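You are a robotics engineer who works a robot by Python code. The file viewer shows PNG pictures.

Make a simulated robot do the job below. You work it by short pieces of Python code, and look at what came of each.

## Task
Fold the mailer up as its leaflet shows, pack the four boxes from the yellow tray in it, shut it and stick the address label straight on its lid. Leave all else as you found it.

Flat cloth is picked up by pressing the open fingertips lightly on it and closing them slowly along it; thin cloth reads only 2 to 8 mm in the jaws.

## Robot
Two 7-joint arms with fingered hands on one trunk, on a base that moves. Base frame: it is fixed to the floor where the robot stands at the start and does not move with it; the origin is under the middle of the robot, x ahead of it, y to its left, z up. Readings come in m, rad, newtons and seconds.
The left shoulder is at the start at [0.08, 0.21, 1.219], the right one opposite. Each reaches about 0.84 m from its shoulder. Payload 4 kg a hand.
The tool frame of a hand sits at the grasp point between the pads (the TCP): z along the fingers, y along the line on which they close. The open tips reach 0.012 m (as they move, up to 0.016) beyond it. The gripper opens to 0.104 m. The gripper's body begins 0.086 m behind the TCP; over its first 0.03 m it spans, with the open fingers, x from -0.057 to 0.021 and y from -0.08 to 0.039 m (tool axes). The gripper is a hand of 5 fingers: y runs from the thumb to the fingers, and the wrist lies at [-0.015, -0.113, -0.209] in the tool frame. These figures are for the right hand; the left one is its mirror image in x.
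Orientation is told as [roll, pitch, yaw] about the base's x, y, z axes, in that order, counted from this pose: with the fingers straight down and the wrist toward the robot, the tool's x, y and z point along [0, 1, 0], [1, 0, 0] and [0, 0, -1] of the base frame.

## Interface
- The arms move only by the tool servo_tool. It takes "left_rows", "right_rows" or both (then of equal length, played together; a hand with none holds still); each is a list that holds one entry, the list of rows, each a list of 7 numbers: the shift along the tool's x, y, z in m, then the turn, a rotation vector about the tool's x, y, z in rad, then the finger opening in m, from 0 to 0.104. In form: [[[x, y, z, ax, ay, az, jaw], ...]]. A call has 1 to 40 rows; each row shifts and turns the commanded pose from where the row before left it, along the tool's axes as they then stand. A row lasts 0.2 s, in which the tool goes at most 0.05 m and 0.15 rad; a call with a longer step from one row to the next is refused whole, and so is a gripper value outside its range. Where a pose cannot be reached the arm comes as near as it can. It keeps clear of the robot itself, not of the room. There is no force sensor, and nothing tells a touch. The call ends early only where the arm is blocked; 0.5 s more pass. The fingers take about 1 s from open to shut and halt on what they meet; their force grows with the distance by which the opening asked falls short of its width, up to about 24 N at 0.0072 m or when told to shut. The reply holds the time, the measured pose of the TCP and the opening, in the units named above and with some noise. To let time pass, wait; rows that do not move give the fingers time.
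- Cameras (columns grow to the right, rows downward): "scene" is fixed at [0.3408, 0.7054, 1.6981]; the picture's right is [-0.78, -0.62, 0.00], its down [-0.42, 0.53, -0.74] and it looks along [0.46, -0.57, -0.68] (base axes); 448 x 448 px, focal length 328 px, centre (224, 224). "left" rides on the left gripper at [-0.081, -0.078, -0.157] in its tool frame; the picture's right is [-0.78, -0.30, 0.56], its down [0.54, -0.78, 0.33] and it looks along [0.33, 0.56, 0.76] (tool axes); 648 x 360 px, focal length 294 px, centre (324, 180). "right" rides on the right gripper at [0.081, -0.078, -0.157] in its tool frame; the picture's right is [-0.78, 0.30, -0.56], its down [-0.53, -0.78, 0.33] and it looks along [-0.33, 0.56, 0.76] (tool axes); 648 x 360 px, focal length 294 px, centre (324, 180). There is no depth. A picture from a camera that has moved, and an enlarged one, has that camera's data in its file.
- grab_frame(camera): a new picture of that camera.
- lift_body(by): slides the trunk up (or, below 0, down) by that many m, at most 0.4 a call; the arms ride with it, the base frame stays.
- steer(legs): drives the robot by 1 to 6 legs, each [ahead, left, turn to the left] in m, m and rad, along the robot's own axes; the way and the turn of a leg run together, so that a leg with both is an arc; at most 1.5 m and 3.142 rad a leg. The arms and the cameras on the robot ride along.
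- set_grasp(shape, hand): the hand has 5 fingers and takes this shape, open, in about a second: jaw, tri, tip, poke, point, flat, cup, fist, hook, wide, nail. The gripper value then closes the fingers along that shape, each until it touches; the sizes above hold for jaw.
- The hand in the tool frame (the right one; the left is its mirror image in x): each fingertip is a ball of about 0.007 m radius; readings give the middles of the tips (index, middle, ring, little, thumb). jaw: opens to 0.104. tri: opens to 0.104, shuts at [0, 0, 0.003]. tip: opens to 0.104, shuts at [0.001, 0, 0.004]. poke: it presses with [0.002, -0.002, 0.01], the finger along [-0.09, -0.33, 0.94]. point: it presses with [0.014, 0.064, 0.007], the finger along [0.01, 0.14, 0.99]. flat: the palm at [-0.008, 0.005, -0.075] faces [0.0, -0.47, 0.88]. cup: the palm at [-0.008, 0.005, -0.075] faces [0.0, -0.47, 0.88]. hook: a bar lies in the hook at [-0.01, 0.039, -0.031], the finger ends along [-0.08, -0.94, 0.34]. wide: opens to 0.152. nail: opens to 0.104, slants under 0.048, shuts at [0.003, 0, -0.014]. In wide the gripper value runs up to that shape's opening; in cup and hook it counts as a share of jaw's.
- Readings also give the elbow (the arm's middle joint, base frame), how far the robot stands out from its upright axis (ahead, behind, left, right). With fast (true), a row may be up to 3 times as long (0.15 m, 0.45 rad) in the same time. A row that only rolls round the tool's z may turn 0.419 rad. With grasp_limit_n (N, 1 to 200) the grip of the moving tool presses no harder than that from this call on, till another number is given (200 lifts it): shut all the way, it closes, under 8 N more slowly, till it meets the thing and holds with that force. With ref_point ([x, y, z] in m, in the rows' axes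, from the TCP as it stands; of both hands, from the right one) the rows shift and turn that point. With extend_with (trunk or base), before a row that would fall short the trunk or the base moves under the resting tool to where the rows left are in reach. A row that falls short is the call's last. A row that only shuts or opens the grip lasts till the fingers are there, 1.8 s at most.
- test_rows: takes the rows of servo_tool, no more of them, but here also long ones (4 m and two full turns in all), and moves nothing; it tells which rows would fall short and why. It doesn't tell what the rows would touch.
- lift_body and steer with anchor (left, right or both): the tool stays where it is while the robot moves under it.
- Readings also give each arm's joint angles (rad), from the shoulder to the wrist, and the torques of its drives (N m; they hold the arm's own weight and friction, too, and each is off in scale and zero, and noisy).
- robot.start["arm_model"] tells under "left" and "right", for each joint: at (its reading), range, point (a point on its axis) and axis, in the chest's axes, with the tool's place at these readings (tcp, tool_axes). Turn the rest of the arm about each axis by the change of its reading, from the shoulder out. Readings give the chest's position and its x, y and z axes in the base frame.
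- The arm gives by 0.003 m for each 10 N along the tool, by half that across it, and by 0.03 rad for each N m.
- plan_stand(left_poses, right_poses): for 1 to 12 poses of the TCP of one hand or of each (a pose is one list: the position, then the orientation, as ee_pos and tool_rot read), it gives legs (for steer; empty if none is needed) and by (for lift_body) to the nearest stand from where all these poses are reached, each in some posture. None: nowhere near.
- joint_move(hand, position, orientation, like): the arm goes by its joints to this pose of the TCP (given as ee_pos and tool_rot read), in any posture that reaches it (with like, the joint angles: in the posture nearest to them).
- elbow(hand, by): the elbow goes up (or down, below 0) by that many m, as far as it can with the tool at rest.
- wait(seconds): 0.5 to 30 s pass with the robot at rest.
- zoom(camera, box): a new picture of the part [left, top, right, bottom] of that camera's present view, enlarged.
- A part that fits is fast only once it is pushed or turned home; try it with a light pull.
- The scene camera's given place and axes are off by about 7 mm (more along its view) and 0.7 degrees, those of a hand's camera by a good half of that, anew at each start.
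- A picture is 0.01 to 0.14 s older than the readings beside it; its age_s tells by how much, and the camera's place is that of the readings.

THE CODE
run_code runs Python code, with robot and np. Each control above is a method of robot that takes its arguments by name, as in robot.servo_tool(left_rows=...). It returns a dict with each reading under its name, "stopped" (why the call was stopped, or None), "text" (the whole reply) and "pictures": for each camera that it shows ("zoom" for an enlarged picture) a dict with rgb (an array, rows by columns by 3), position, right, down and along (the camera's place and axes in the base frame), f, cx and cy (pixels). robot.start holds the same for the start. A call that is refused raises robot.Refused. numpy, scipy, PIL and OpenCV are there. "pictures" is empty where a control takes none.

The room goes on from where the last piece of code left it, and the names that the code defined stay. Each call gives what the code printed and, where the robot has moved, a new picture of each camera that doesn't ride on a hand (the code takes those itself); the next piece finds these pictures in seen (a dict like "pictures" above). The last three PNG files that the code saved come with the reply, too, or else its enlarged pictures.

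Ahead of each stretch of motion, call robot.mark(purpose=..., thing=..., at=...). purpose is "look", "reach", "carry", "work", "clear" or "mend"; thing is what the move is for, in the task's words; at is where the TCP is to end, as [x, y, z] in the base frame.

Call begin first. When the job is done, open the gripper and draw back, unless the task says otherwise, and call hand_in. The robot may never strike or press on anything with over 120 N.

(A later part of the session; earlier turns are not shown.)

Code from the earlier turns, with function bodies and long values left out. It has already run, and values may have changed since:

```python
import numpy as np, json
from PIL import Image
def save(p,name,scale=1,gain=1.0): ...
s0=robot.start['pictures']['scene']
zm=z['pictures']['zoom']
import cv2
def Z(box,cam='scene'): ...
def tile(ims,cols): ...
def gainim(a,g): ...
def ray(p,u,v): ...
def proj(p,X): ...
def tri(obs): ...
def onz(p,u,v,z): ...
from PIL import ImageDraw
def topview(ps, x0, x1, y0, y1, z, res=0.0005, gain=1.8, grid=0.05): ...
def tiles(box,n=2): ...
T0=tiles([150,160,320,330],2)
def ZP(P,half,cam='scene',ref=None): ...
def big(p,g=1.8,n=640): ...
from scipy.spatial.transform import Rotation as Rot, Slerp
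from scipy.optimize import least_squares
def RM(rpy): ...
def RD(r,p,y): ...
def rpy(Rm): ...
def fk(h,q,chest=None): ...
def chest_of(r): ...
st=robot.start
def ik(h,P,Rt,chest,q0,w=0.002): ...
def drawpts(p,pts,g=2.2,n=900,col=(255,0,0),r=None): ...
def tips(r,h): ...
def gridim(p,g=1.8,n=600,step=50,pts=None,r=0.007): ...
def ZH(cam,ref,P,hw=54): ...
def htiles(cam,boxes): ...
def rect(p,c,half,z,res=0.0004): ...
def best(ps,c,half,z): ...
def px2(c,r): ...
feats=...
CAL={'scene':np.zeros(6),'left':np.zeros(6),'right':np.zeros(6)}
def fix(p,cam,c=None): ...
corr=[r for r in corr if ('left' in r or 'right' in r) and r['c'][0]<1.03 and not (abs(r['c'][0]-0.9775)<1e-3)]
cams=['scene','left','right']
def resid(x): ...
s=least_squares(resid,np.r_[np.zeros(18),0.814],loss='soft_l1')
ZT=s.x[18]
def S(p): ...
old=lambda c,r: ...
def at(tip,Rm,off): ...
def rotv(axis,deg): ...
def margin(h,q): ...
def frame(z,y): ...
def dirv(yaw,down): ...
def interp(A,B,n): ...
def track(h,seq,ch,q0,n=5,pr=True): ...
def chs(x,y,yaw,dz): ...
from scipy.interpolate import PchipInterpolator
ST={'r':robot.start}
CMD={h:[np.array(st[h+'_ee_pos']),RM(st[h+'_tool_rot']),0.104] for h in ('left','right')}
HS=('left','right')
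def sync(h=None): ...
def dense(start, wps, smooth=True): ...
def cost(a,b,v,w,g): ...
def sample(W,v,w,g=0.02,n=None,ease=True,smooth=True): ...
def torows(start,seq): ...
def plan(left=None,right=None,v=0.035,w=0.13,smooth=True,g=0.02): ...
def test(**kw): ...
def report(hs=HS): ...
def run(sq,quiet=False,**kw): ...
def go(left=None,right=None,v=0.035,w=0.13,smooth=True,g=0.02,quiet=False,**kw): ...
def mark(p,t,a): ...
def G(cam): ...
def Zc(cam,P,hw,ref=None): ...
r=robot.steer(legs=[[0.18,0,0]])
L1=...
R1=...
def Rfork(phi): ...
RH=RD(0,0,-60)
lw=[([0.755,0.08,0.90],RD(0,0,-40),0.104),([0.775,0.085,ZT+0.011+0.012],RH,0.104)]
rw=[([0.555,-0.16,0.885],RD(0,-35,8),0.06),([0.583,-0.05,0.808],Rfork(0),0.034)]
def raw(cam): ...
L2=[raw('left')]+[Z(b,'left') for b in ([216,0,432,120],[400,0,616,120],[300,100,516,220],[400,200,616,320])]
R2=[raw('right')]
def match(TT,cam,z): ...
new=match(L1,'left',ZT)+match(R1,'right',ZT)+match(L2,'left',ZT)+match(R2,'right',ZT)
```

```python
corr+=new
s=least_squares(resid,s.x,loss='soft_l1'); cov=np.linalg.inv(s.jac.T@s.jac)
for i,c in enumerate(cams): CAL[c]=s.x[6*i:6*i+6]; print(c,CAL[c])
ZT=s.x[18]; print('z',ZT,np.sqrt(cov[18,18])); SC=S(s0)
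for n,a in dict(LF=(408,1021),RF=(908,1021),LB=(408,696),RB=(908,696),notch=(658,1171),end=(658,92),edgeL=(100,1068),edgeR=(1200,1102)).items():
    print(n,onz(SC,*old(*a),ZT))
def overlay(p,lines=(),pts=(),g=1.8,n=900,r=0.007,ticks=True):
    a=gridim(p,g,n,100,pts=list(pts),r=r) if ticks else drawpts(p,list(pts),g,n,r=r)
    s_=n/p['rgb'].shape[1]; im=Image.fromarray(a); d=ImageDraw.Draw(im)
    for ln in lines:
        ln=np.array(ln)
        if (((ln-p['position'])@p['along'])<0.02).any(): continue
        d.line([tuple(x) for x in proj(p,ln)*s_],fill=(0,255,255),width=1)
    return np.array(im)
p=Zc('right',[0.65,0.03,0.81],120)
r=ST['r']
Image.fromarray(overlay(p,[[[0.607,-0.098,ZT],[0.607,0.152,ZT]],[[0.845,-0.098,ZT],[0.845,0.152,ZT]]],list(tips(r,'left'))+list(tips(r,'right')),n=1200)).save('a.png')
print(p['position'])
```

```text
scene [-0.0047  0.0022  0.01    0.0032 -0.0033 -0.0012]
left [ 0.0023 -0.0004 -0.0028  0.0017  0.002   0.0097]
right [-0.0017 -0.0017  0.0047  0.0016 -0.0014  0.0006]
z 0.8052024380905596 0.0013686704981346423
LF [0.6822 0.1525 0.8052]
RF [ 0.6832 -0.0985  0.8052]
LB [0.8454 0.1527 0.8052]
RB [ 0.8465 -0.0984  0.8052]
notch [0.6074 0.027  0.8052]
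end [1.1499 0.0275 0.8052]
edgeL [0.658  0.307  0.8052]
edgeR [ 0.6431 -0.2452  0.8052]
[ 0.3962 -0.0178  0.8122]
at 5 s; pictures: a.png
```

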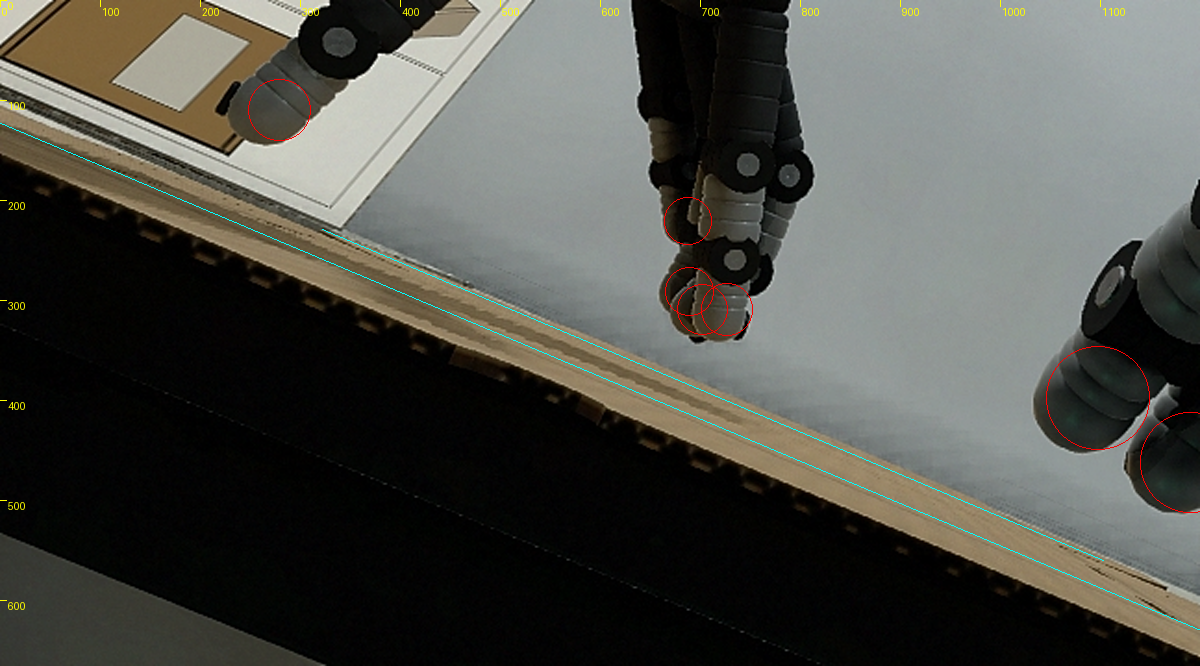

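```python
mark('reach','mailer front wall',[0.626,-0.04,0.802])
r0=ST['r']
go(left=[([0.773,0.08,0.812],RH,0.104)],right=[([0.626,-0.04,0.802],Rfork(0),0.022)],v=0.012)
r=ST['r']; print(r['left_fingertips'],r0['left_fingertips']); print(r['right_fingertips'])
print(tips(r,'left'),tips(r,'right'))
p=Zc('right',[0.65,0.02,0.81],150)
Image.fromarray(overlay(p,[],list(tips(r,'left'))+list(tips(r,'right')),n=1000)).save('a.png')
```

```text
left P [0.7749 0.0807 0.8131] err mm [1.9 0.7 1.1] rot err deg [-0.4 -0.5  0.1] gap 0.1031 q [-0.03  0.67 -0.04  1.    0.57 -1.31 -1.03] tq [ 0.9 10.4 -0.3  5.3  0.2  0.3 -0.1]
right P [ 0.626  -0.0397  0.8005] err mm [ 0.   0.3 -1.5] rot err deg [ 0.1  0.  -0.3] gap 0.023 q [-0.72 -0.24  0.09  1.22  0.49  0.89 -0.26] tq [ 0.5  2.  -0.2  4.8 -0.2  1.6 -0. ]
[[-0.0064, 0.0583, 0.0023], [0.0111, 0.0592, 0.0044], [0.028, 0.0601, 0.0006], [0.043, 0.0561, -0.0189], [0.0003, -0.0584, 0.0025]] [[-0.0064, 0.0583, 0.0023], [0.0111, 0.0592, 0.0044], [0.028, 0.0601, 0.0006], [0.043, 0.0561, -0.0189], [0.0003, -0.0584, 0.0025]]
[[0.0061, 0.0175, 0.004], [-0.011, 0.0176, 0.0042], [-0.0264, 0.0192, -0.0004], [-0.0435, 0.0205, -0.0116], [-0.0006, -0.0189, 0.0035]]
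[[0.7986 0.0271 0.8114]
 [0.8143 0.035  0.8093]
 [0.8293 0.0428 0.8132]
 [0.8401 0.0539 0.8328]
 [0.7459 0.1313 0.81  ]] [[ 0.6352 -0.0327  0.8156]
 [ 0.6401 -0.0489  0.8133]
 [ 0.6411 -0.065   0.8146]
 [ 0.6367 -0.0847  0.818 ]
 [ 0.6212 -0.0391  0.7819]]
at 7 s; pictures: scene, a.png
```

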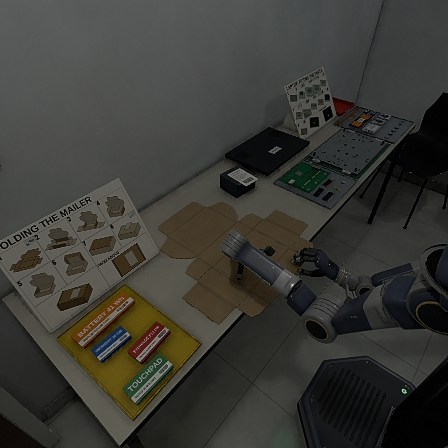

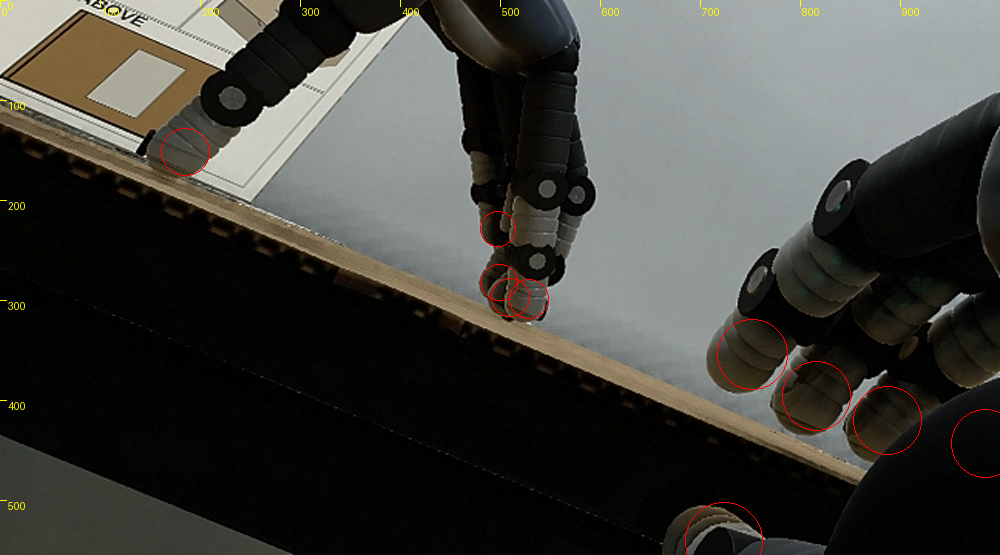

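```python
XF=0.6825; ZH_=0.801
def fpose(phi,rad=0.056,y=-0.04):
    a=np.radians(phi); return np.array([XF-rad*np.cos(a),y,ZH_+rad*np.sin(a)])
mark('work','mailer front wall',fpose(120))
go(left=[([0.773,0.08,0.8098],RH,0.104)],right=[(fpose(0),Rfork(0),0.008)],v=0.003,g=0.006)
go(right=[(fpose(p),Rfork(p),0.008) for p in range(10,121,10)],v=0.012,w=0.1)
report(['left'])
def snap(P,hw=60,n=650,g=2.0,name='a.png',extra=None):
    p=Zc('scene',P,hw,SC); ims=[gridim(p,g,n,100)]
    hc=[G('left'),G('right')]
    col=np.vstack([big(q,1.4,int(n/2*648/360)) for q in hc])
    col=cv2.resize(col,(col.shape[1],n)); Image.fromarray(np.hstack([ims[0],col])).save(name); return p,hc[0],hc[1]
pS,pL,pR=snap([0.72,0.03,0.84])
```

```text
left P [0.7749 0.0804 0.8132] err mm [1.9 0.4 3.4] rot err deg [-0.5 -0.8  0. ] gap 0.1037 q [-0.03  0.67 -0.03  1.    0.58 -1.31 -1.04] tq [ 0.1 10.6 -0.4  4.   0.1  0.5 -0.1]
right P [ 0.6257 -0.0386  0.8014] err mm [-0.8  1.4  0.4] rot err deg [-0.  -0.3 -0.1] gap 0.0109 q [-0.72 -0.24  0.09  1.21  0.48  0.9  -0.25] tq [ 0.6  1.3  0.   3.5 -0.   0.8  0. ]
right P [ 0.707  -0.0402  0.8512] err mm [-3.5 -0.2  1.7] rot err deg [-0.3 -0.1  0.1] gap 0.0096 q [ 0.38  0.57 -0.91  1.52  0.39 -1.3   0.71] tq [ 0.8 10.2  1.7  3.1 -0.5  1.7  0.1]
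left P [0.7767 0.0792 0.8136] err mm [ 3.7 -0.8  3.8] rot err deg [-0.5 -0.8  0.2] gap 0.1036 q [-0.03  0.67 -0.03  1.    0.58 -1.3  -1.03] tq [ 0.9  9.9 -0.8  4.4 -0.2 -0.4 -0.1]
at 14 s; pictures: scene, a.png
```

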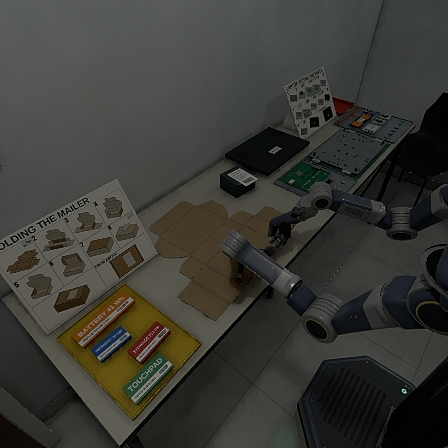

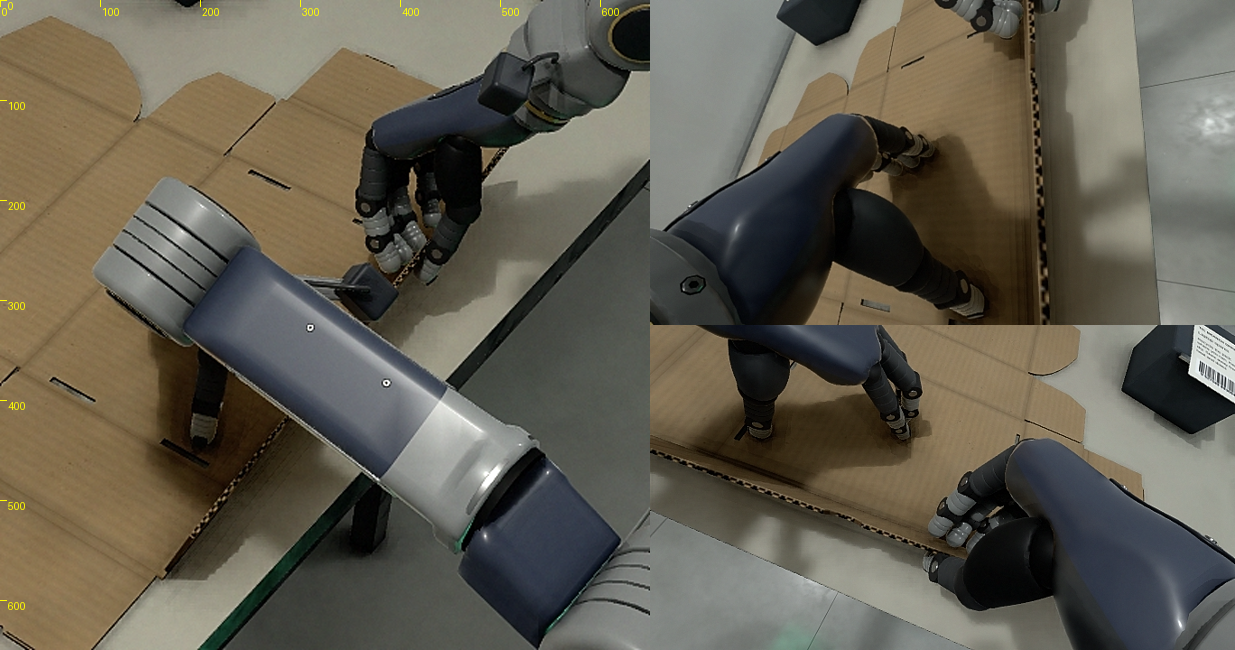

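```python
ZT=0.802
def stiles(box=(140,150,330,340),n=2): return [S(p) for p in tiles(box,n)]
T1=stiles()
im1=topview(T1,0.58,1.22,-0.3,0.38,ZT,res=0.001); im2=topview([pL],0.58,1.22,-0.3,0.38,ZT,res=0.001,gain=1.3)
Image.fromarray(np.hstack([np.array(im1),np.array(im2)])).save('a.png')
Image.fromarray(np.vstack([gridim(pL,1.5,1000,100,pts=tips(ST['r'],'right')),gridim(pR,1.5,1000,100,pts=tips(ST['r'],'left'))])).save('b.png')
print(pL['position'],pR['position'])
```

```text
[0.6606 0.1072 0.9703] [ 0.6612 -0.008   1.0312]
at 14 s; pictures: a.png, b.png
```

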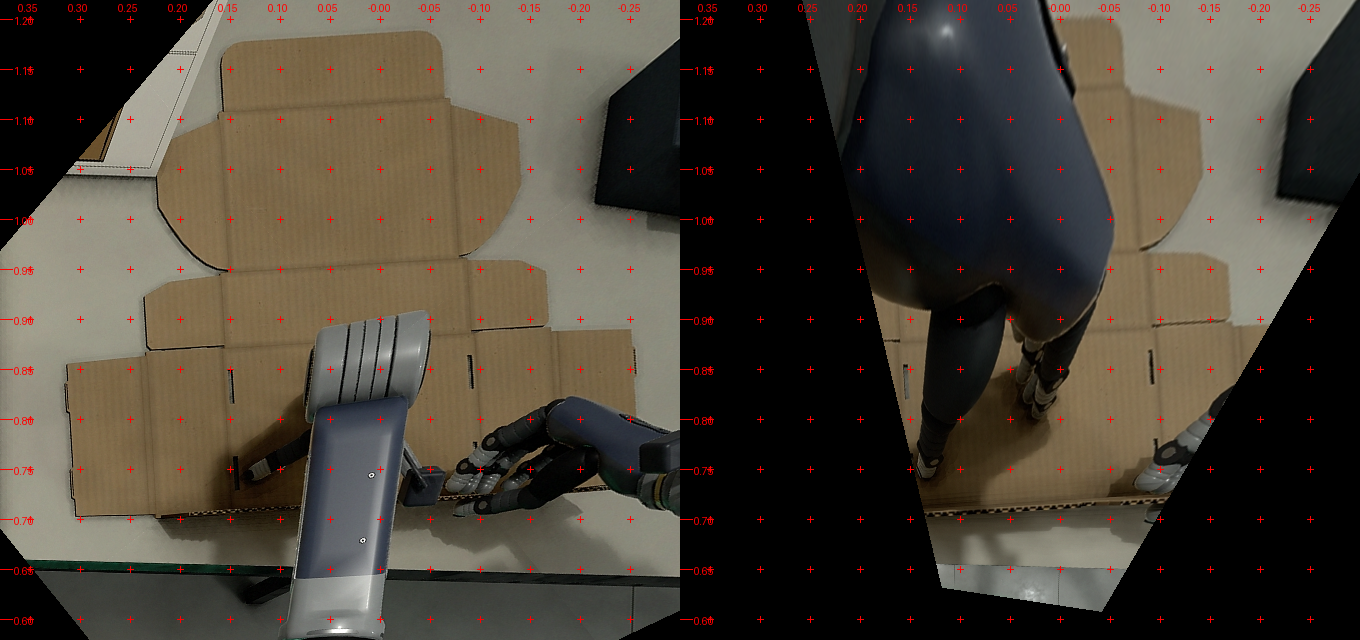

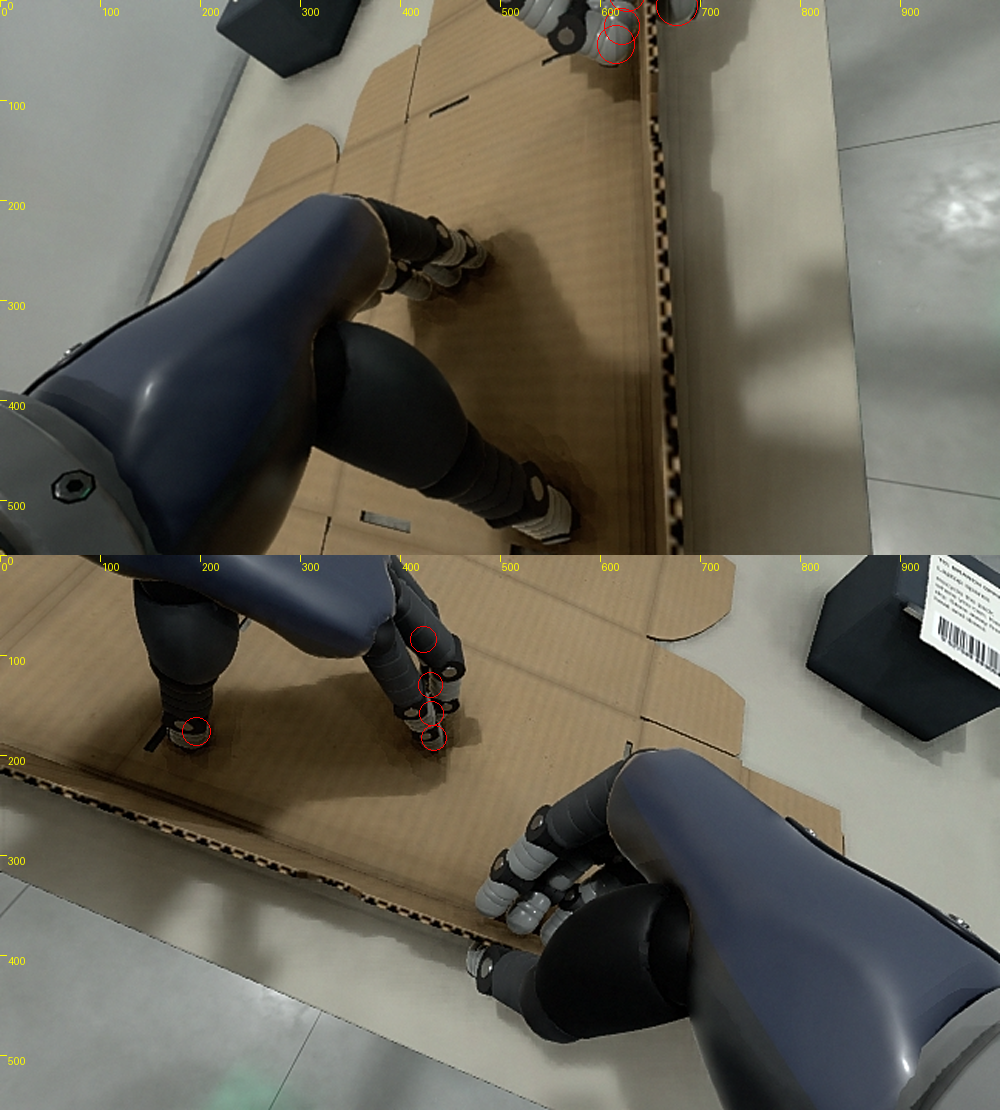

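```python
XF=0.722
mark('mend','mailer front wall',fpose(45))
go(right=[(fpose(60,0.054),Rfork(65),0.016),(fpose(45),Rfork(45),0.024)],v=0.012,w=0.14)
report(['left'])
pS,pL,pR=snap([0.8,0.08,0.82],hw=70)
Image.fromarray(np.vstack([gridim(pL,1.5,900,100,pts=tips(ST['r'],'right')),gridim(pR,1.5,900,100,pts=tips(ST['r'],'right'))])).save('b.png')
print(tips(ST['r'],'right'))
```

```text
right P [ 0.683  -0.0395  0.8391] err mm [ 0.6  0.5 -1.5] rot err deg [-0.2 -0.2 -0.2] gap 0.0243 q [ 0.62 -0.23 -0.84  1.7   0.   -0.3   0.09] tq [ 0.6  1.2 -1.2  4.9  0.1  1.8 -0. ]
left P [0.7766 0.0792 0.8137] err mm [ 3.6 -0.8  3.9] rot err deg [-0.5 -0.8  0.1] gap 0.1039 q [-0.03  0.67 -0.03  1.    0.58 -1.3  -1.04] tq [ 1.3  9.5 -0.4  4.3 -0.2 -0.1 -0.2]
[[ 0.6996 -0.0324  0.8484]
 [ 0.7029 -0.0483  0.8435]
 [ 0.703  -0.0665  0.8423]
 [ 0.7021 -0.0842  0.8499]
 [ 0.6684 -0.0383  0.8262]]
at 16 s; pictures: scene, a.png, b.png
```

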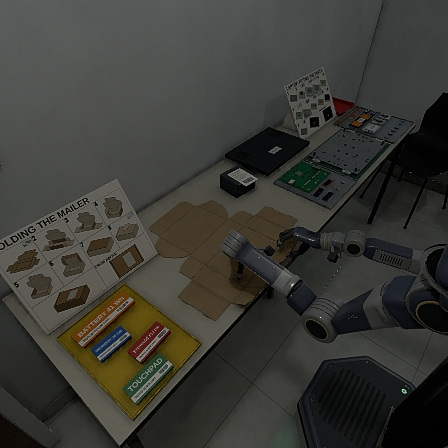

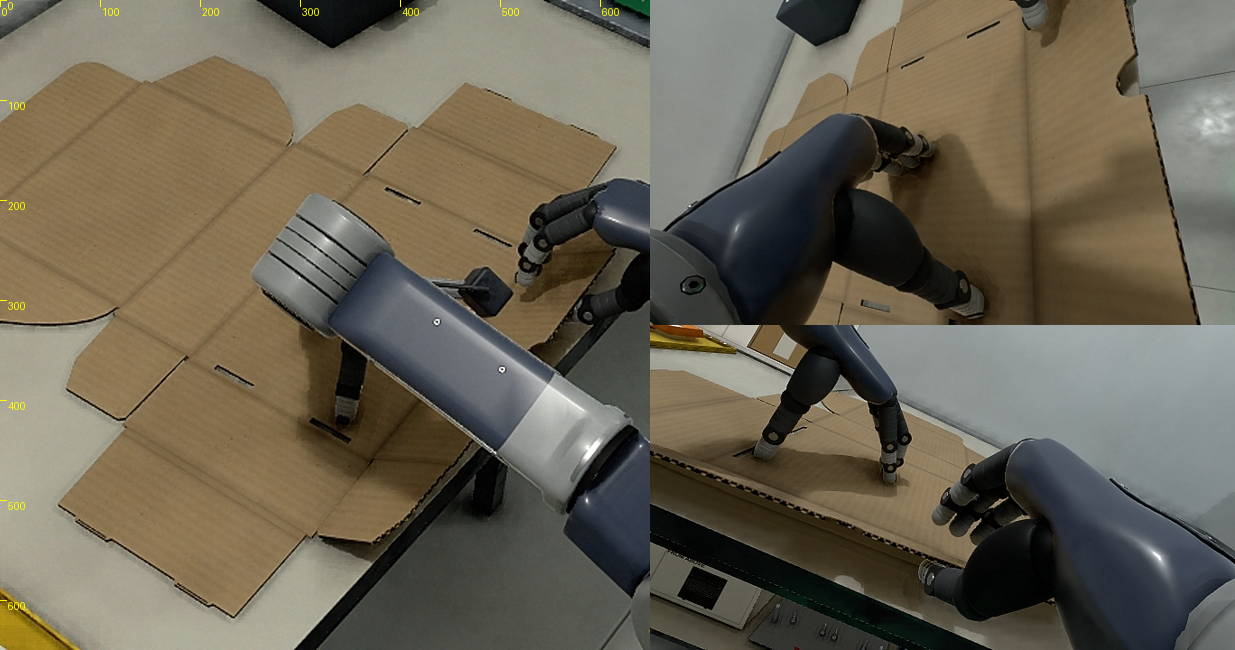

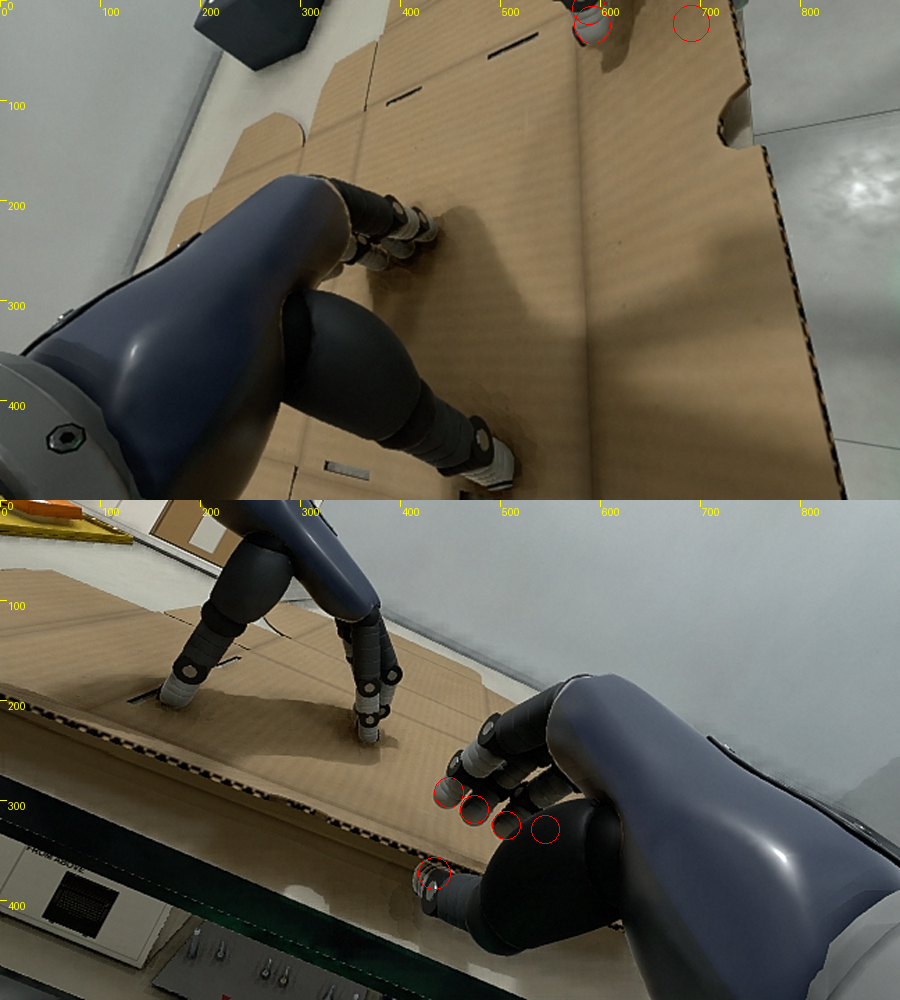

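```python
A_,B_,H_,E_=0.0818,0.1257,0.0752,0.1232
LID,LV,TK,OW,SP,IW=0.159,0.1146,0.069,0.0757,0.0065,0.0735
def T(Rm=np.eye(3),t=(0,0,0)):
    M=np.eye(4); M[:3,:3]=Rm; M[:3,3]=t; return M
def child(M,o,d,ang):
    # child frame: x = outward direction d (in the parent's plane), z = inner normal; folded up by ang
    d=np.array([d[0],d[1],0.]); Rm=np.array([d,np.cross([0,0,1],d),[0,0,1]]).T
    return M@T(Rm,[o[0],o[1],0])@T(rotv([0,1,0],-ang))
def sym(h): return h+[(x,-y) for x,y in h[::-1]]
BOX=dict(x=0.801,y=0.028,yaw=3.5,z=0.801,tilt=0,roll=0,F=34,Bk=0,lid=0,tuck=0,dL=0,dR=0,eFL=0,eFR=0,eBL=0,eBR=0,oL=0,oR=0,sL=0,sR=0,iL=0,iR=0)
def frames(b):
    M=T(rotv([0,0,1],b['yaw'])@rotv([0,1,0],-b['tilt'])@rotv([1,0,0],b['roll']),[b['x'],b['y'],b['z']]); f={'base':M}
    f['F']=child(M,(-A_,0),(-1,0),b['F']); f['Bk']=child(M,(A_,0),(1,0),b['Bk'])
    f['eFL']=child(f['F'],(0,-E_),(0,-1),b['eFL']); f['eFR']=child(f['F'],(0,E_),(0,1),b['eFR'])
    f['eBL']=child(f['Bk'],(0,E_),(0,1),b['eBL']); f['eBR']=child(f['Bk'],(0,-E_),(0,-1),b['eBR'])
    f['lid']=child(f['Bk'],(H_,0),(1,0),b['lid']); f['tuck']=child(f['lid'],(LID,0),(1,0),b['tuck'])
    f['dL']=child(f['lid'],(0,LV),(0,1),b['dL']); f['dR']=child(f['lid'],(0,-LV),(0,-1),b['dR'])
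    for s_,sg in (('L',1),('R',-1)):
        f['o'+s_]=child(M,(0,sg*B_),(0,sg),b['o'+s_]); f['s'+s_]=child(f['o'+s_],(OW,0),(1,0),b['s'+s_]); f['i'+s_]=child(f['s'+s_],(SP,0),(1,0),b['i'+s_])
    return f
ear=[(0,0.003),(0.073,0.003),(0.0772,0.007),(0.0772,0.057),(0.052,0.0695),(0,0.073)]
dust=[(0,0.002),(0.012,0.004),(0.022,0.010),(0.037,0.025),(0.052,0.046),(0.066,0.069),(0.066,0.129),(0,0.153)]
fl=lambda p:[(x,-y) for x,y in p]
POLY={'base':sym([(-A_,B_),(A_,B_)]),'F':[(0,E_),(H_,E_),(H_,0.01),(0.068,0.008),(0.0645,0),(0.068,-0.008),(H_,-0.01),(H_,-E_),(0,-E_)],'Bk':sym([(0,E_),(H_,E_)]),
 'eFL':ear,'eFR':fl(ear),'eBL':fl(ear),'eBR':ear,'lid':sym([(0,LV),(LID,LV)]),'tuck':sym([(0,0.11),(0.05,0.11),(0.063,0.104),(TK,0.09)]),'dL':fl(dust),'dR':dust}
for s_ in 'LR':
    POLY['o'+s_]=sym([(0,0.0827),(OW,0.0827)]); POLY['s'+s_]=sym([(0,0.079),(SP,0.079)])
    POLY['i'+s_]=sym([(0,0.079),(IW,0.0758),(IW,0.058),(IW+0.003,0.056),(IW+0.003,0.029),(IW,0.027)])
def PT(b,k,x,y,z=0): return (frames(b)[k]@np.array([x,y,z,1]))[:3]
def lines(b,keys=None):
    f=frames(b); out=[]
    for k,pl in POLY.items():
        if keys and k not in keys: continue
        out.append([(f[k]@np.array([x,y,0,1]))[:3] for x,y in pl+pl[:1]])
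    if not keys or 'base' in keys:
        for sg in (1,-1):
            for u0,u1 in ((-0.0595,-0.0265),(0.0265,0.0595)): out.append([(f['base']@np.array([u,sg*0.1195,0,1]))[:3] for u in (u0,u1)])
    return out
def fit(b,free,obs):
    # obs: (picture, shown width, u, v, panel, x, y)
    def f(x):
        c=dict(b); c.update(zip(free,x)); r=[]
        for p,n,u,v,k,px,py in obs:
            s_=p['rgb'].shape[1]/n; o,d=ray(p,u*s_,v*s_); X=PT(c,k,px,py); r+=list((X-o)-d*((X-o)@d))
        return np.array(r)*1000
    s_=least_squares(f,[b[k] for k in free],x_scale=[0.001 if k in 'xyz' else 1 for k in free]); c=dict(b); c.update(zip(free,map(float,s_.x)))
    print({k:round(c[k],4) for k in free},'res mm',np.round(np.linalg.norm(s_.fun.reshape(-1,3),axis=1),1)); return c
BOX=fit(BOX,['x','y','yaw','F'],[(pS,650,186,356,'base',A_,B_),(pS,650,366,174,'base',A_,-B_),(pS,650,616,147,'iR',IW,-0.0758),(pS,650,58,507,'iL',IW,-0.0758),(pS,650,234,617,'iL',IW,0.0758),(pL,900,763,147,'F',H_,-0.01),(pL,900,747,84,'F',H_,0.01)])
Image.fromarray(np.hstack([overlay(pS,lines(BOX),n=650),cv2.resize(np.vstack([overlay(pL,lines(BOX),g=1.4,n=585),overlay(pR,lines(BOX),g=1.4,n=585)]),(585,650))])).save('a.png')
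```

```text
{'x': 0.799, 'y': 0.0273, 'yaw': 3.5552, 'F': 31.3936} res mm [2.8 1.3 1.5 2.2 1.  1.9 1. ]
at 16 s; pictures: a.png
```

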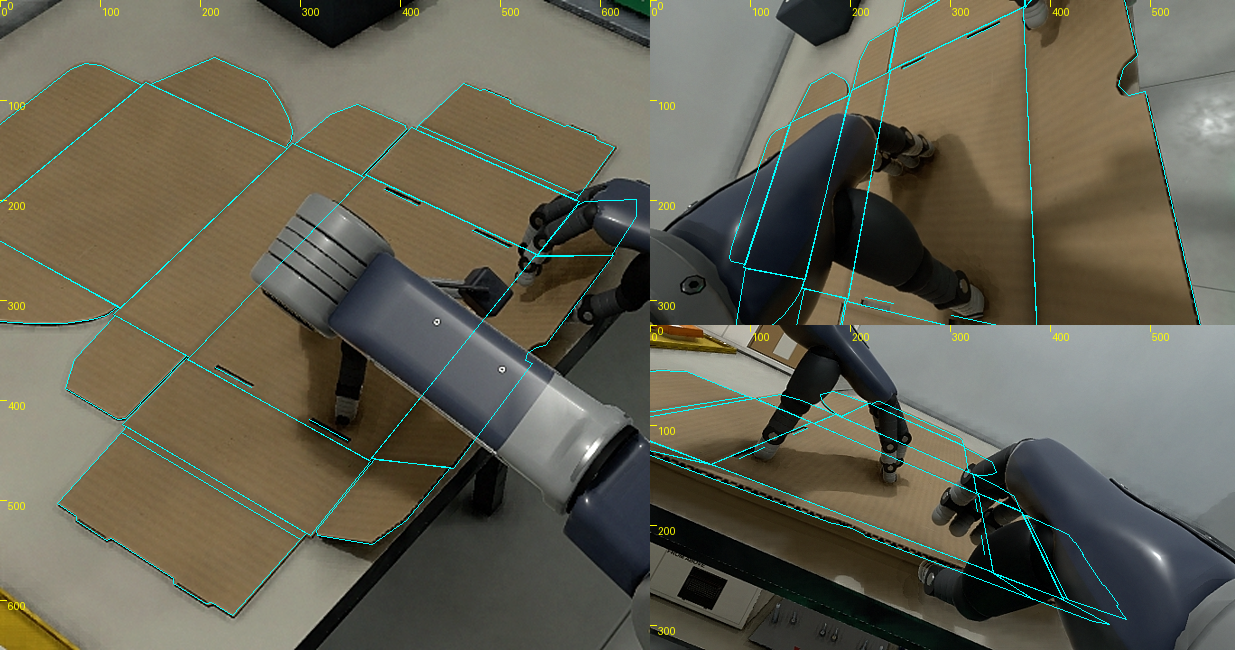

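```python
def FB(b): return frames(b)['base']
def bp(b,u,v,z=0): return (FB(b)@np.array([u,v,z,1]))[:3]
TG=dict(BOX,x=0.689,y=0.027,yaw=-1.0)
Pp=PT(BOX,'F',0.057,0.067); Rp=rotv([0,0,1],BOX['yaw'])@RD(0,-50,0)@rotv([0,1,0],18)
D=FB(TG)@np.linalg.inv(FB(BOX)); Pq=(D@np.r_[Pp,1])[:3]; Rq=D[:3,:3]@Rp
RH=RD(0,0,-80); Ph=bp(TG,0.027,0.045); print(Pp,Pq,Ph)
mark('mend','mailer',Pq)
go(right=[(Pp,Rp,0.01),(Pp,Rp,0.0)],v=0.012,grasp_limit_n=12)
go(left=[([0.773,0.08,0.826],RD(0,0,-60))],v=0.02,quiet=True)
go(left=[([Ph[0],Ph[1],0.826],RH)],right=[(Pq,Rq,0.0)],v=0.02)
pS,pL,pR=snap([0.72,0.05,0.82],hw=70)
def show(b,ps=None,name='a.png',n=650,keys=None,tipsof=()):
    ps=ps or (pS,pL,pR); tp=[t for h in tipsof for t in tips(ST['r'],h)]; w=int(n*0.9)
    Image.fromarray(np.hstack([overlay(ps[0],lines(b,keys) if b else [],tp,n=n),cv2.resize(np.vstack([overlay(q,lines(b,keys) if b else [],tp,g=1.4,n=w) for q in ps[1:]]),(w,n))])).save(name)
show(TG)
```

```text
[ 0.673  -0.0477  0.8307] [ 0.5574 -0.0377  0.8307] [0.7168 0.0715 0.801 ]
right P [ 0.6731 -0.0485  0.8302] err mm [ 0.1 -0.8 -0.5] rot err deg [-0.1  0.  -0.2] gap 0.0057 q [-0.44 -0.22  0.07  1.52  0.24  0.26 -0.01] tq [-0.3  2.7 -0.2  5.1 -0.   1.4  0.1]
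left P [0.7166 0.072  0.8255] err mm [-0.2  0.5 -0.5] rot err deg [-0.1 -0.4 -0. ] gap 0.1038 q [-0.    0.62 -0.08  1.13  0.67 -1.56 -1.26] tq [ 1.  12.1  0.1  5.9  0.6  0.2  0. ]
right P [ 0.5567 -0.0386  0.8303] err mm [-0.7 -0.9 -0.4] rot err deg [-0.3 -0.1  0.2] gap 0.0056 q [-0.17 -0.57 -0.3   1.68  0.43  0.49 -0.35] tq [ 0.4 -1.8 -0.4  4.6 -0.1  1.2  0. ]
at 21 s; pictures: scene, a.png
```

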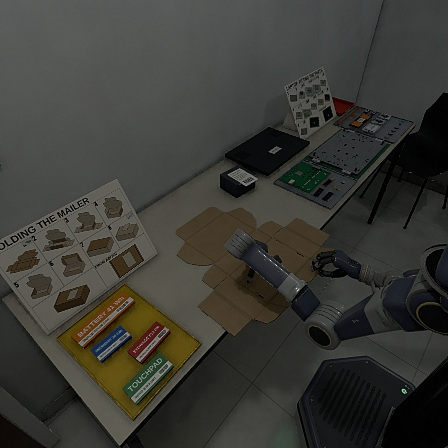

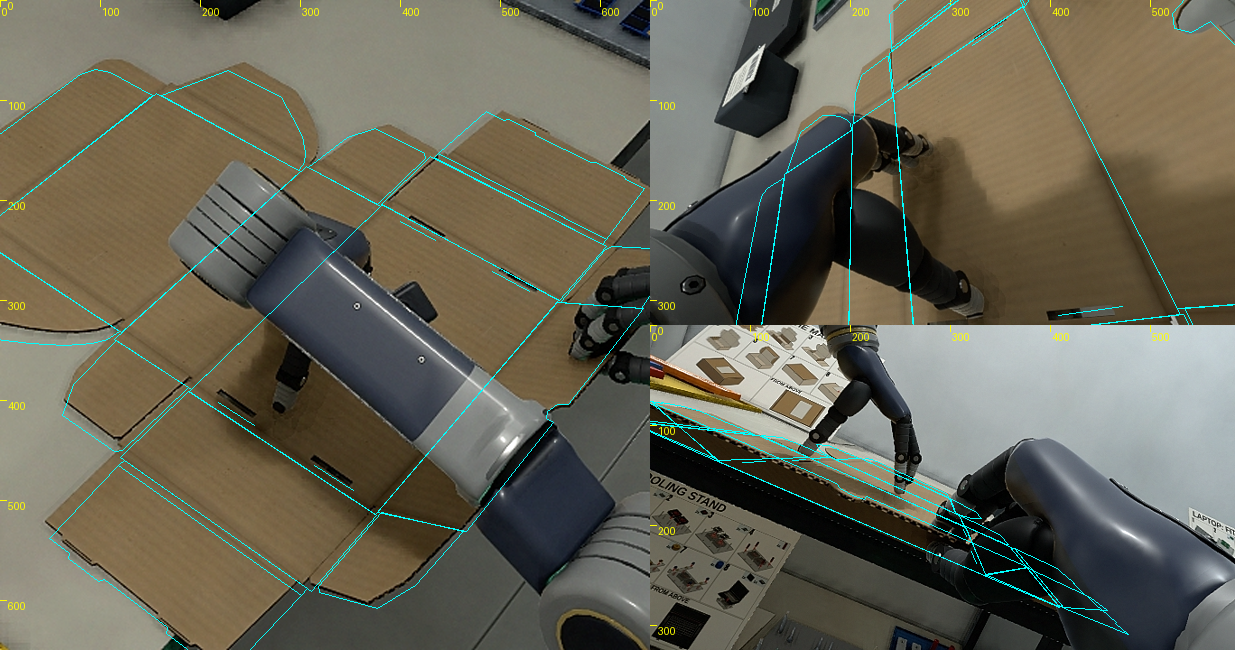

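```python
b=fit(TG,['x','y','z','yaw','tilt','F'],[(pS,650,191,378,'base',A_,B_),(pS,650,387,201,'base',A_,-B_),(pS,650,503,111,'iR',IW,0.0758),(pS,650,46,522,'iL',IW,-0.0758),(pS,650,312,577,'oL',OW,0.0827),(pS,650,379,511,'base',-A_,B_),(pS,650,123,321,'Bk',H_,E_),(pS,650,244,63,'dR',0.066,0.129),(pS,650,374,594,'eFL',0.0772,0.057)])
mark('work','mailer floor',[Ph[0],Ph[1],0.805])
go(left=[([Ph[0],Ph[1]-0.004,0.8045],RH)],v=0.008)
report(['right'])
pS,pL,pR=snap([0.72,0.05,0.82],hw=70); show(dict(b,z=0.801,tilt=0))
```

```text
{'x': 0.6887, 'y': 0.02, 'z': 0.8026, 'yaw': -2.7108, 'tilt': 0.2181, 'F': 34.4477} res mm [2.5 4.9 2.5 3.  3.2 4.1 3.9 0.8 1.8]
left P [0.7185 0.0678 0.8123] err mm [1.7 0.3 7.8] rot err deg [-1.1 -1.1  0.2] gap 0.1026 q [-0.01  0.61 -0.08  1.09  0.69 -1.5  -1.3 ] tq [-0.3  6.4 -1.5  1.4 -0.7  0.  -0.1]
right P [ 0.5563 -0.0386  0.8299] err mm [-1.1 -0.9 -0.8] rot err deg [-0.3 -0.2  0.2] gap 0.0047 q [-0.18 -0.56 -0.3   1.68  0.43  0.48 -0.35] tq [ 0.1 -2.4 -1.2  4.8 -0.1  1.2  0.1]
at 23 s; pictures: scene, a.png
```

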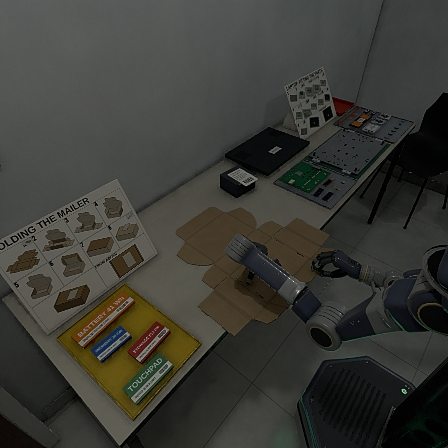

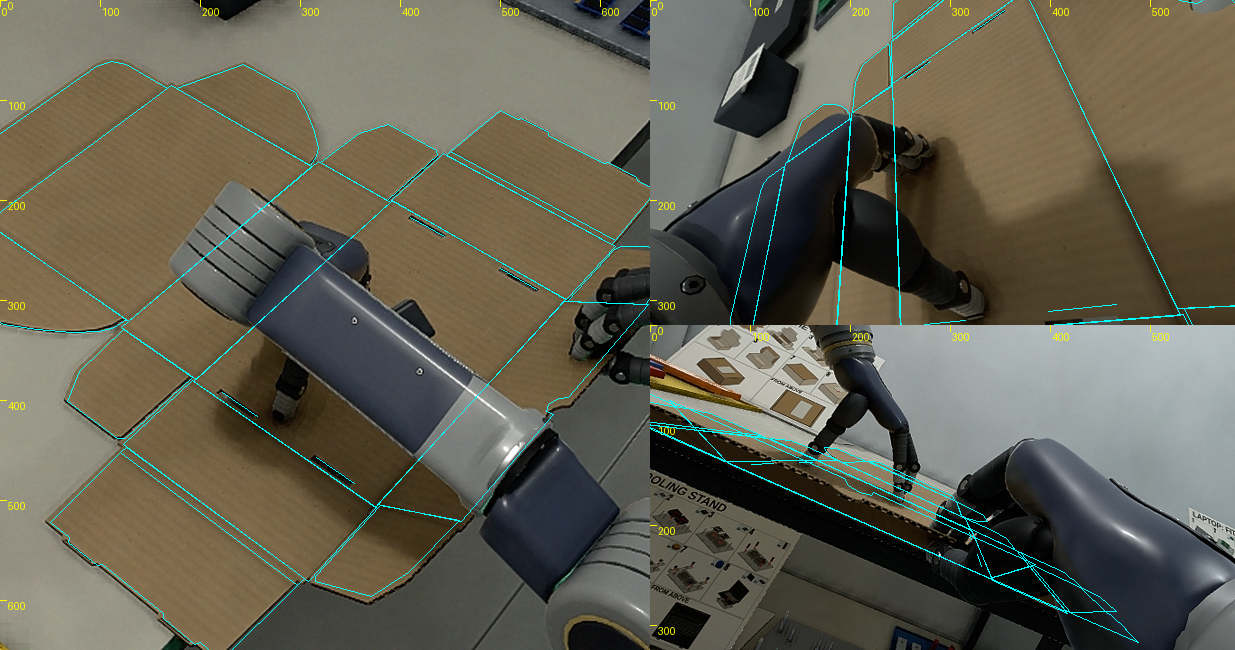

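```python
BOX=dict(b,z=0.801,tilt=0,F=32,x=0.688,y=0.0205)
def thumb(gap): return np.array([0,-(gap/2+0.008),0.003])
def fthumb(phi,r=0.06,yp=0.07):
    gap=float(np.interp(phi,[32,60,100,130],[0.012,0.02,0.06,0.09])); pit=np.interp(phi,[32,90,130,160],[-52,-22,-12,-10])
    Rm=rotv([0,0,1],BOX['yaw'])@RD(0,pit,0)@rotv([0,1,0],18)
    return at(PT(dict(BOX,F=phi),'F',r,yp,-0.009),Rm,thumb(gap)),Rm,gap
w=[fthumb(p) for p in range(40,161,10)]
mark('work','mailer front wall',w[-1][0])
go(left=[([Ph[0],Ph[1]-0.004,0.8005],RH)],right=[fthumb(33)],v=0.006)
go(right=w,v=0.013)
report(['left'])
pS,pL,pR=snap([0.68,0.03,0.82],hw=65); show(dict(BOX,F=160),tipsof=['right'])
```

```text
left P [0.7186 0.0679 0.813 ] err mm [ 1.8  0.4 12.5] rot err deg [-1.6 -1.2  0.1] gap 0.0971 q [-0.    0.61 -0.08  1.08  0.69 -1.5  -1.31] tq [-1.1  3.9 -2.2  0.2 -1.2  0.4 -0.2]
right P [ 0.5528 -0.0445  0.8387] err mm [-1.5 -0.3 -0.3] rot err deg [-0.   0.1  0. ] gap 0.0114 q [-0.15 -0.59 -0.32  1.7   0.44  0.52 -0.37] tq [ 0.3 -1.6 -0.7  5.3 -0.2  1.7  0. ]
right P [ 0.7061 -0.054   0.8523] err mm [-1.7 -2.6 10.3] rot err deg [0.4 1.  0.4] gap 0.0901 q [ 0.6   0.31 -1.07  1.69  0.08 -1.    0.68] tq [ 1.5  3.7  0.4  0.3 -0.8  0.4 -0.4]
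left P [0.7192 0.0645 0.8122] err mm [ 2.4 -3.  11.7] rot err deg [-1.4 -1.4  0.5] gap 0.0948 q [-0.01  0.61 -0.08  1.08  0.69 -1.49 -1.3 ] tq [ 1.6  1.8 -1.7 -0.  -2.2 -1.3 -0.2]
at 30 s; pictures: scene, a.png
```

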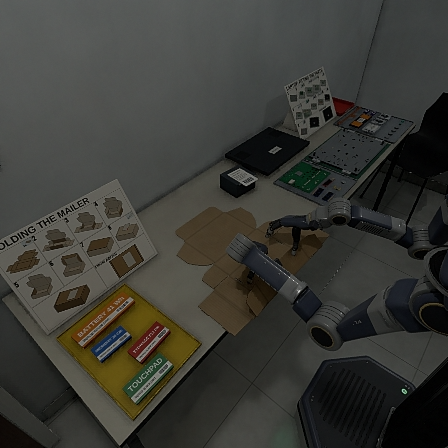

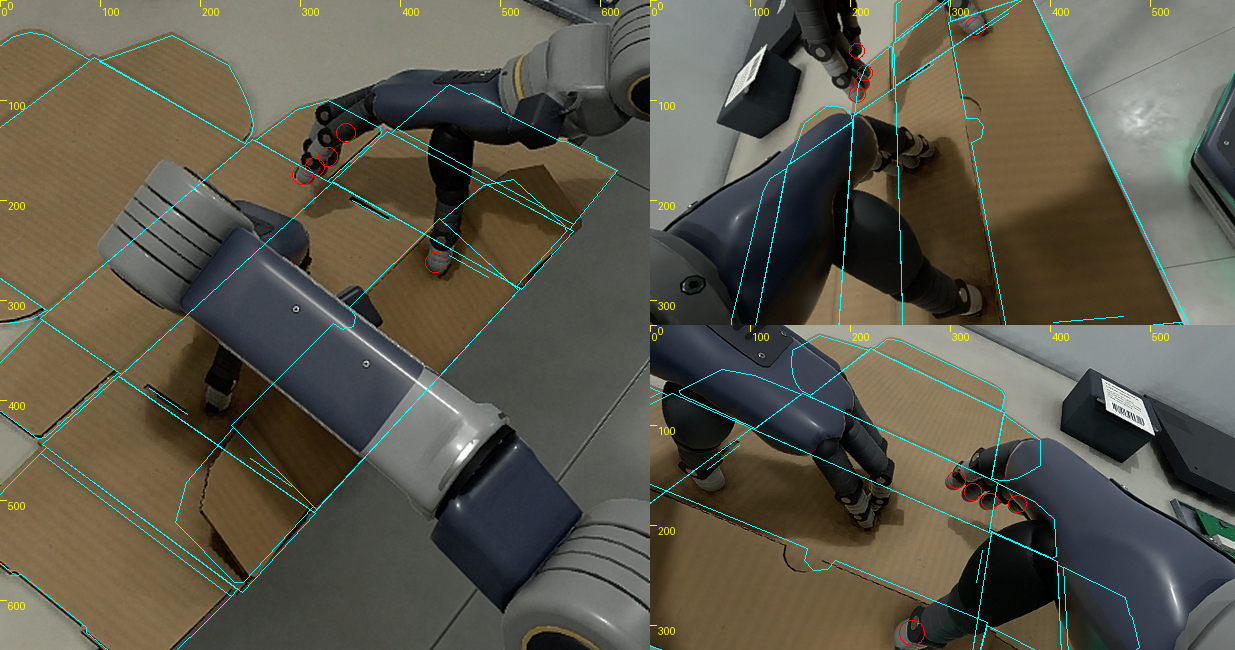

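```python
b=fit(dict(BOX,F=150),['F'],[(pL,585,964-650,97,'F',H_,0.01),(pR,585,783-650,545-325,'F',H_,-0.01),(pS,650,543,165,'eFR',0.0772,-0.057),(pS,650,200,508,'eFL',0.0772,0.057)])
mark('work','mailer front wall',fthumb(85)[0])
go(right=[fthumb(p) for p in range(150,84,-13)],v=0.016)
report(['left'])
pS,pL,pR=snap([0.66,0.03,0.84],hw=65); show(dict(BOX,F=85),tipsof=['right'])
```

```text
{'F': 135.0155} res mm [7.  5.4 6.7 5.9]
right P [ 0.6128 -0.0477  0.8769] err mm [-2.5 -0.6  1.6] rot err deg [-0.1 -0.1  0.1] gap 0.0413 q [ 0.59 -0.45 -0.78  2.02 -0.1  -0.58  0.08] tq [ 0.6 -1.1 -1.4  5.   0.1  1.7 -0. ]
left P [0.7205 0.0671 0.8126] err mm [ 3.7 -0.4 12.1] rot err deg [-1.2 -1.3  0.2] gap 0.0935 q [-0.01  0.61 -0.08  1.09  0.69 -1.5  -1.3 ] tq [ 0.3  2.2 -2.2 -1.  -1.8 -0.6 -0.2]
at 34 s; pictures: scene, a.png
```

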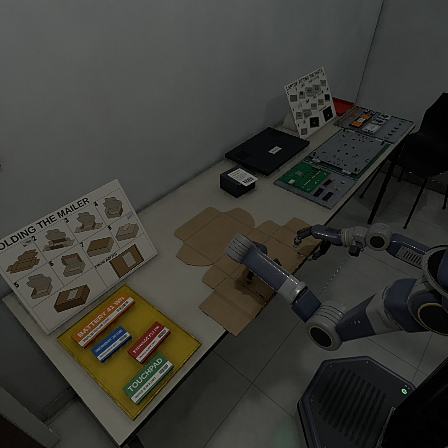

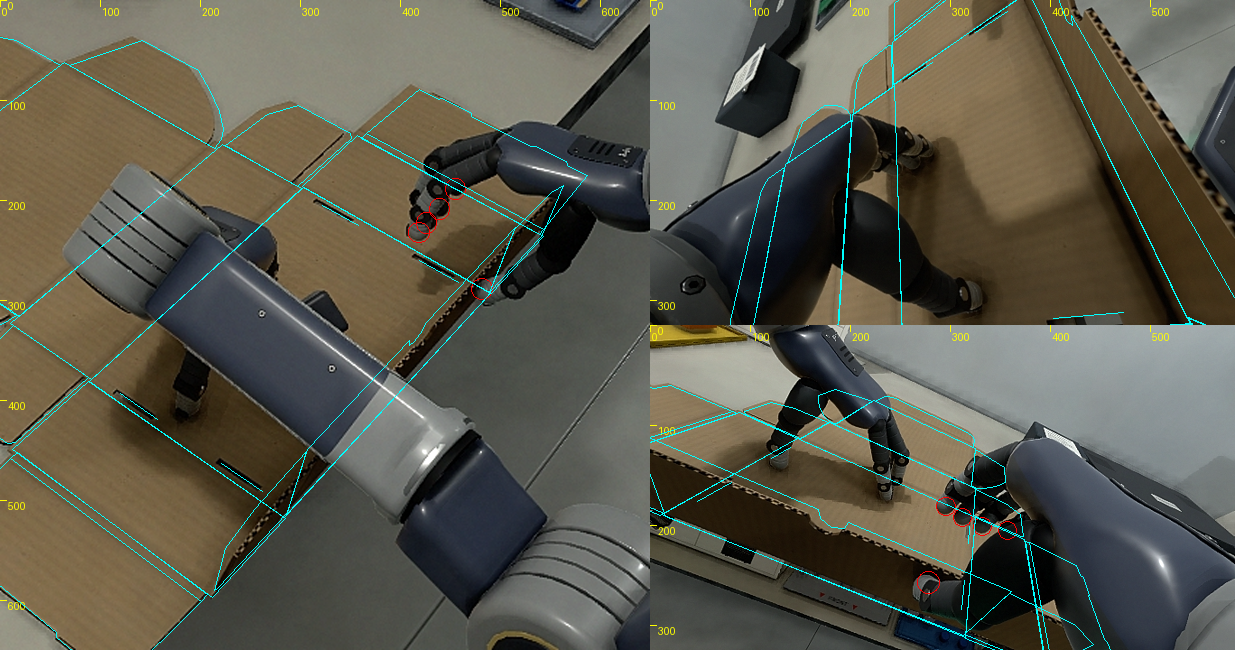

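```python
def fthumb2(phi,gap=0.05):
    pit=np.interp(phi,[32,90],[-55,-22]); Rm=rotv([0,0,1],BOX['yaw'])@RD(0,pit,0)@rotv([0,1,0],18)
    return at(PT(dict(BOX,F=phi),'F',0.06,0.07,-0.009),Rm,thumb(gap)),Rm,gap
mark('work','mailer front wall',fthumb2(50)[0])
go(left=[([Ph[0],Ph[1]-0.004,0.805],RH)],right=[fthumb2(p) for p in (72,60,48)],v=0.014)
pS,pL,pR=snap([0.66,0.03,0.84],hw=65); show(dict(BOX,F=60),tipsof=['right'])
```

```text
left P [0.7197 0.0675 0.8134] err mm [ 2.9 -0.   8.4] rot err deg [-1.  -1.   0.3] gap 0.0937 q [-0.01  0.61 -0.08  1.09  0.69 -1.5  -1.3 ] tq [-1.   5.3 -1.8  0.9 -0.6 -0.4 -0. ]
right P [ 0.5762 -0.0468  0.8659] err mm [-0.8 -1.5  0.7] rot err deg [-0.   0.1  0.3] gap 0.0483 q [ 0.18 -0.63 -0.44  1.86  0.    0.2  -0.04] tq [ 1.1 -1.7 -1.5  5.1  0.   1.7  0. ]
at 37 s; pictures: scene, a.png
```

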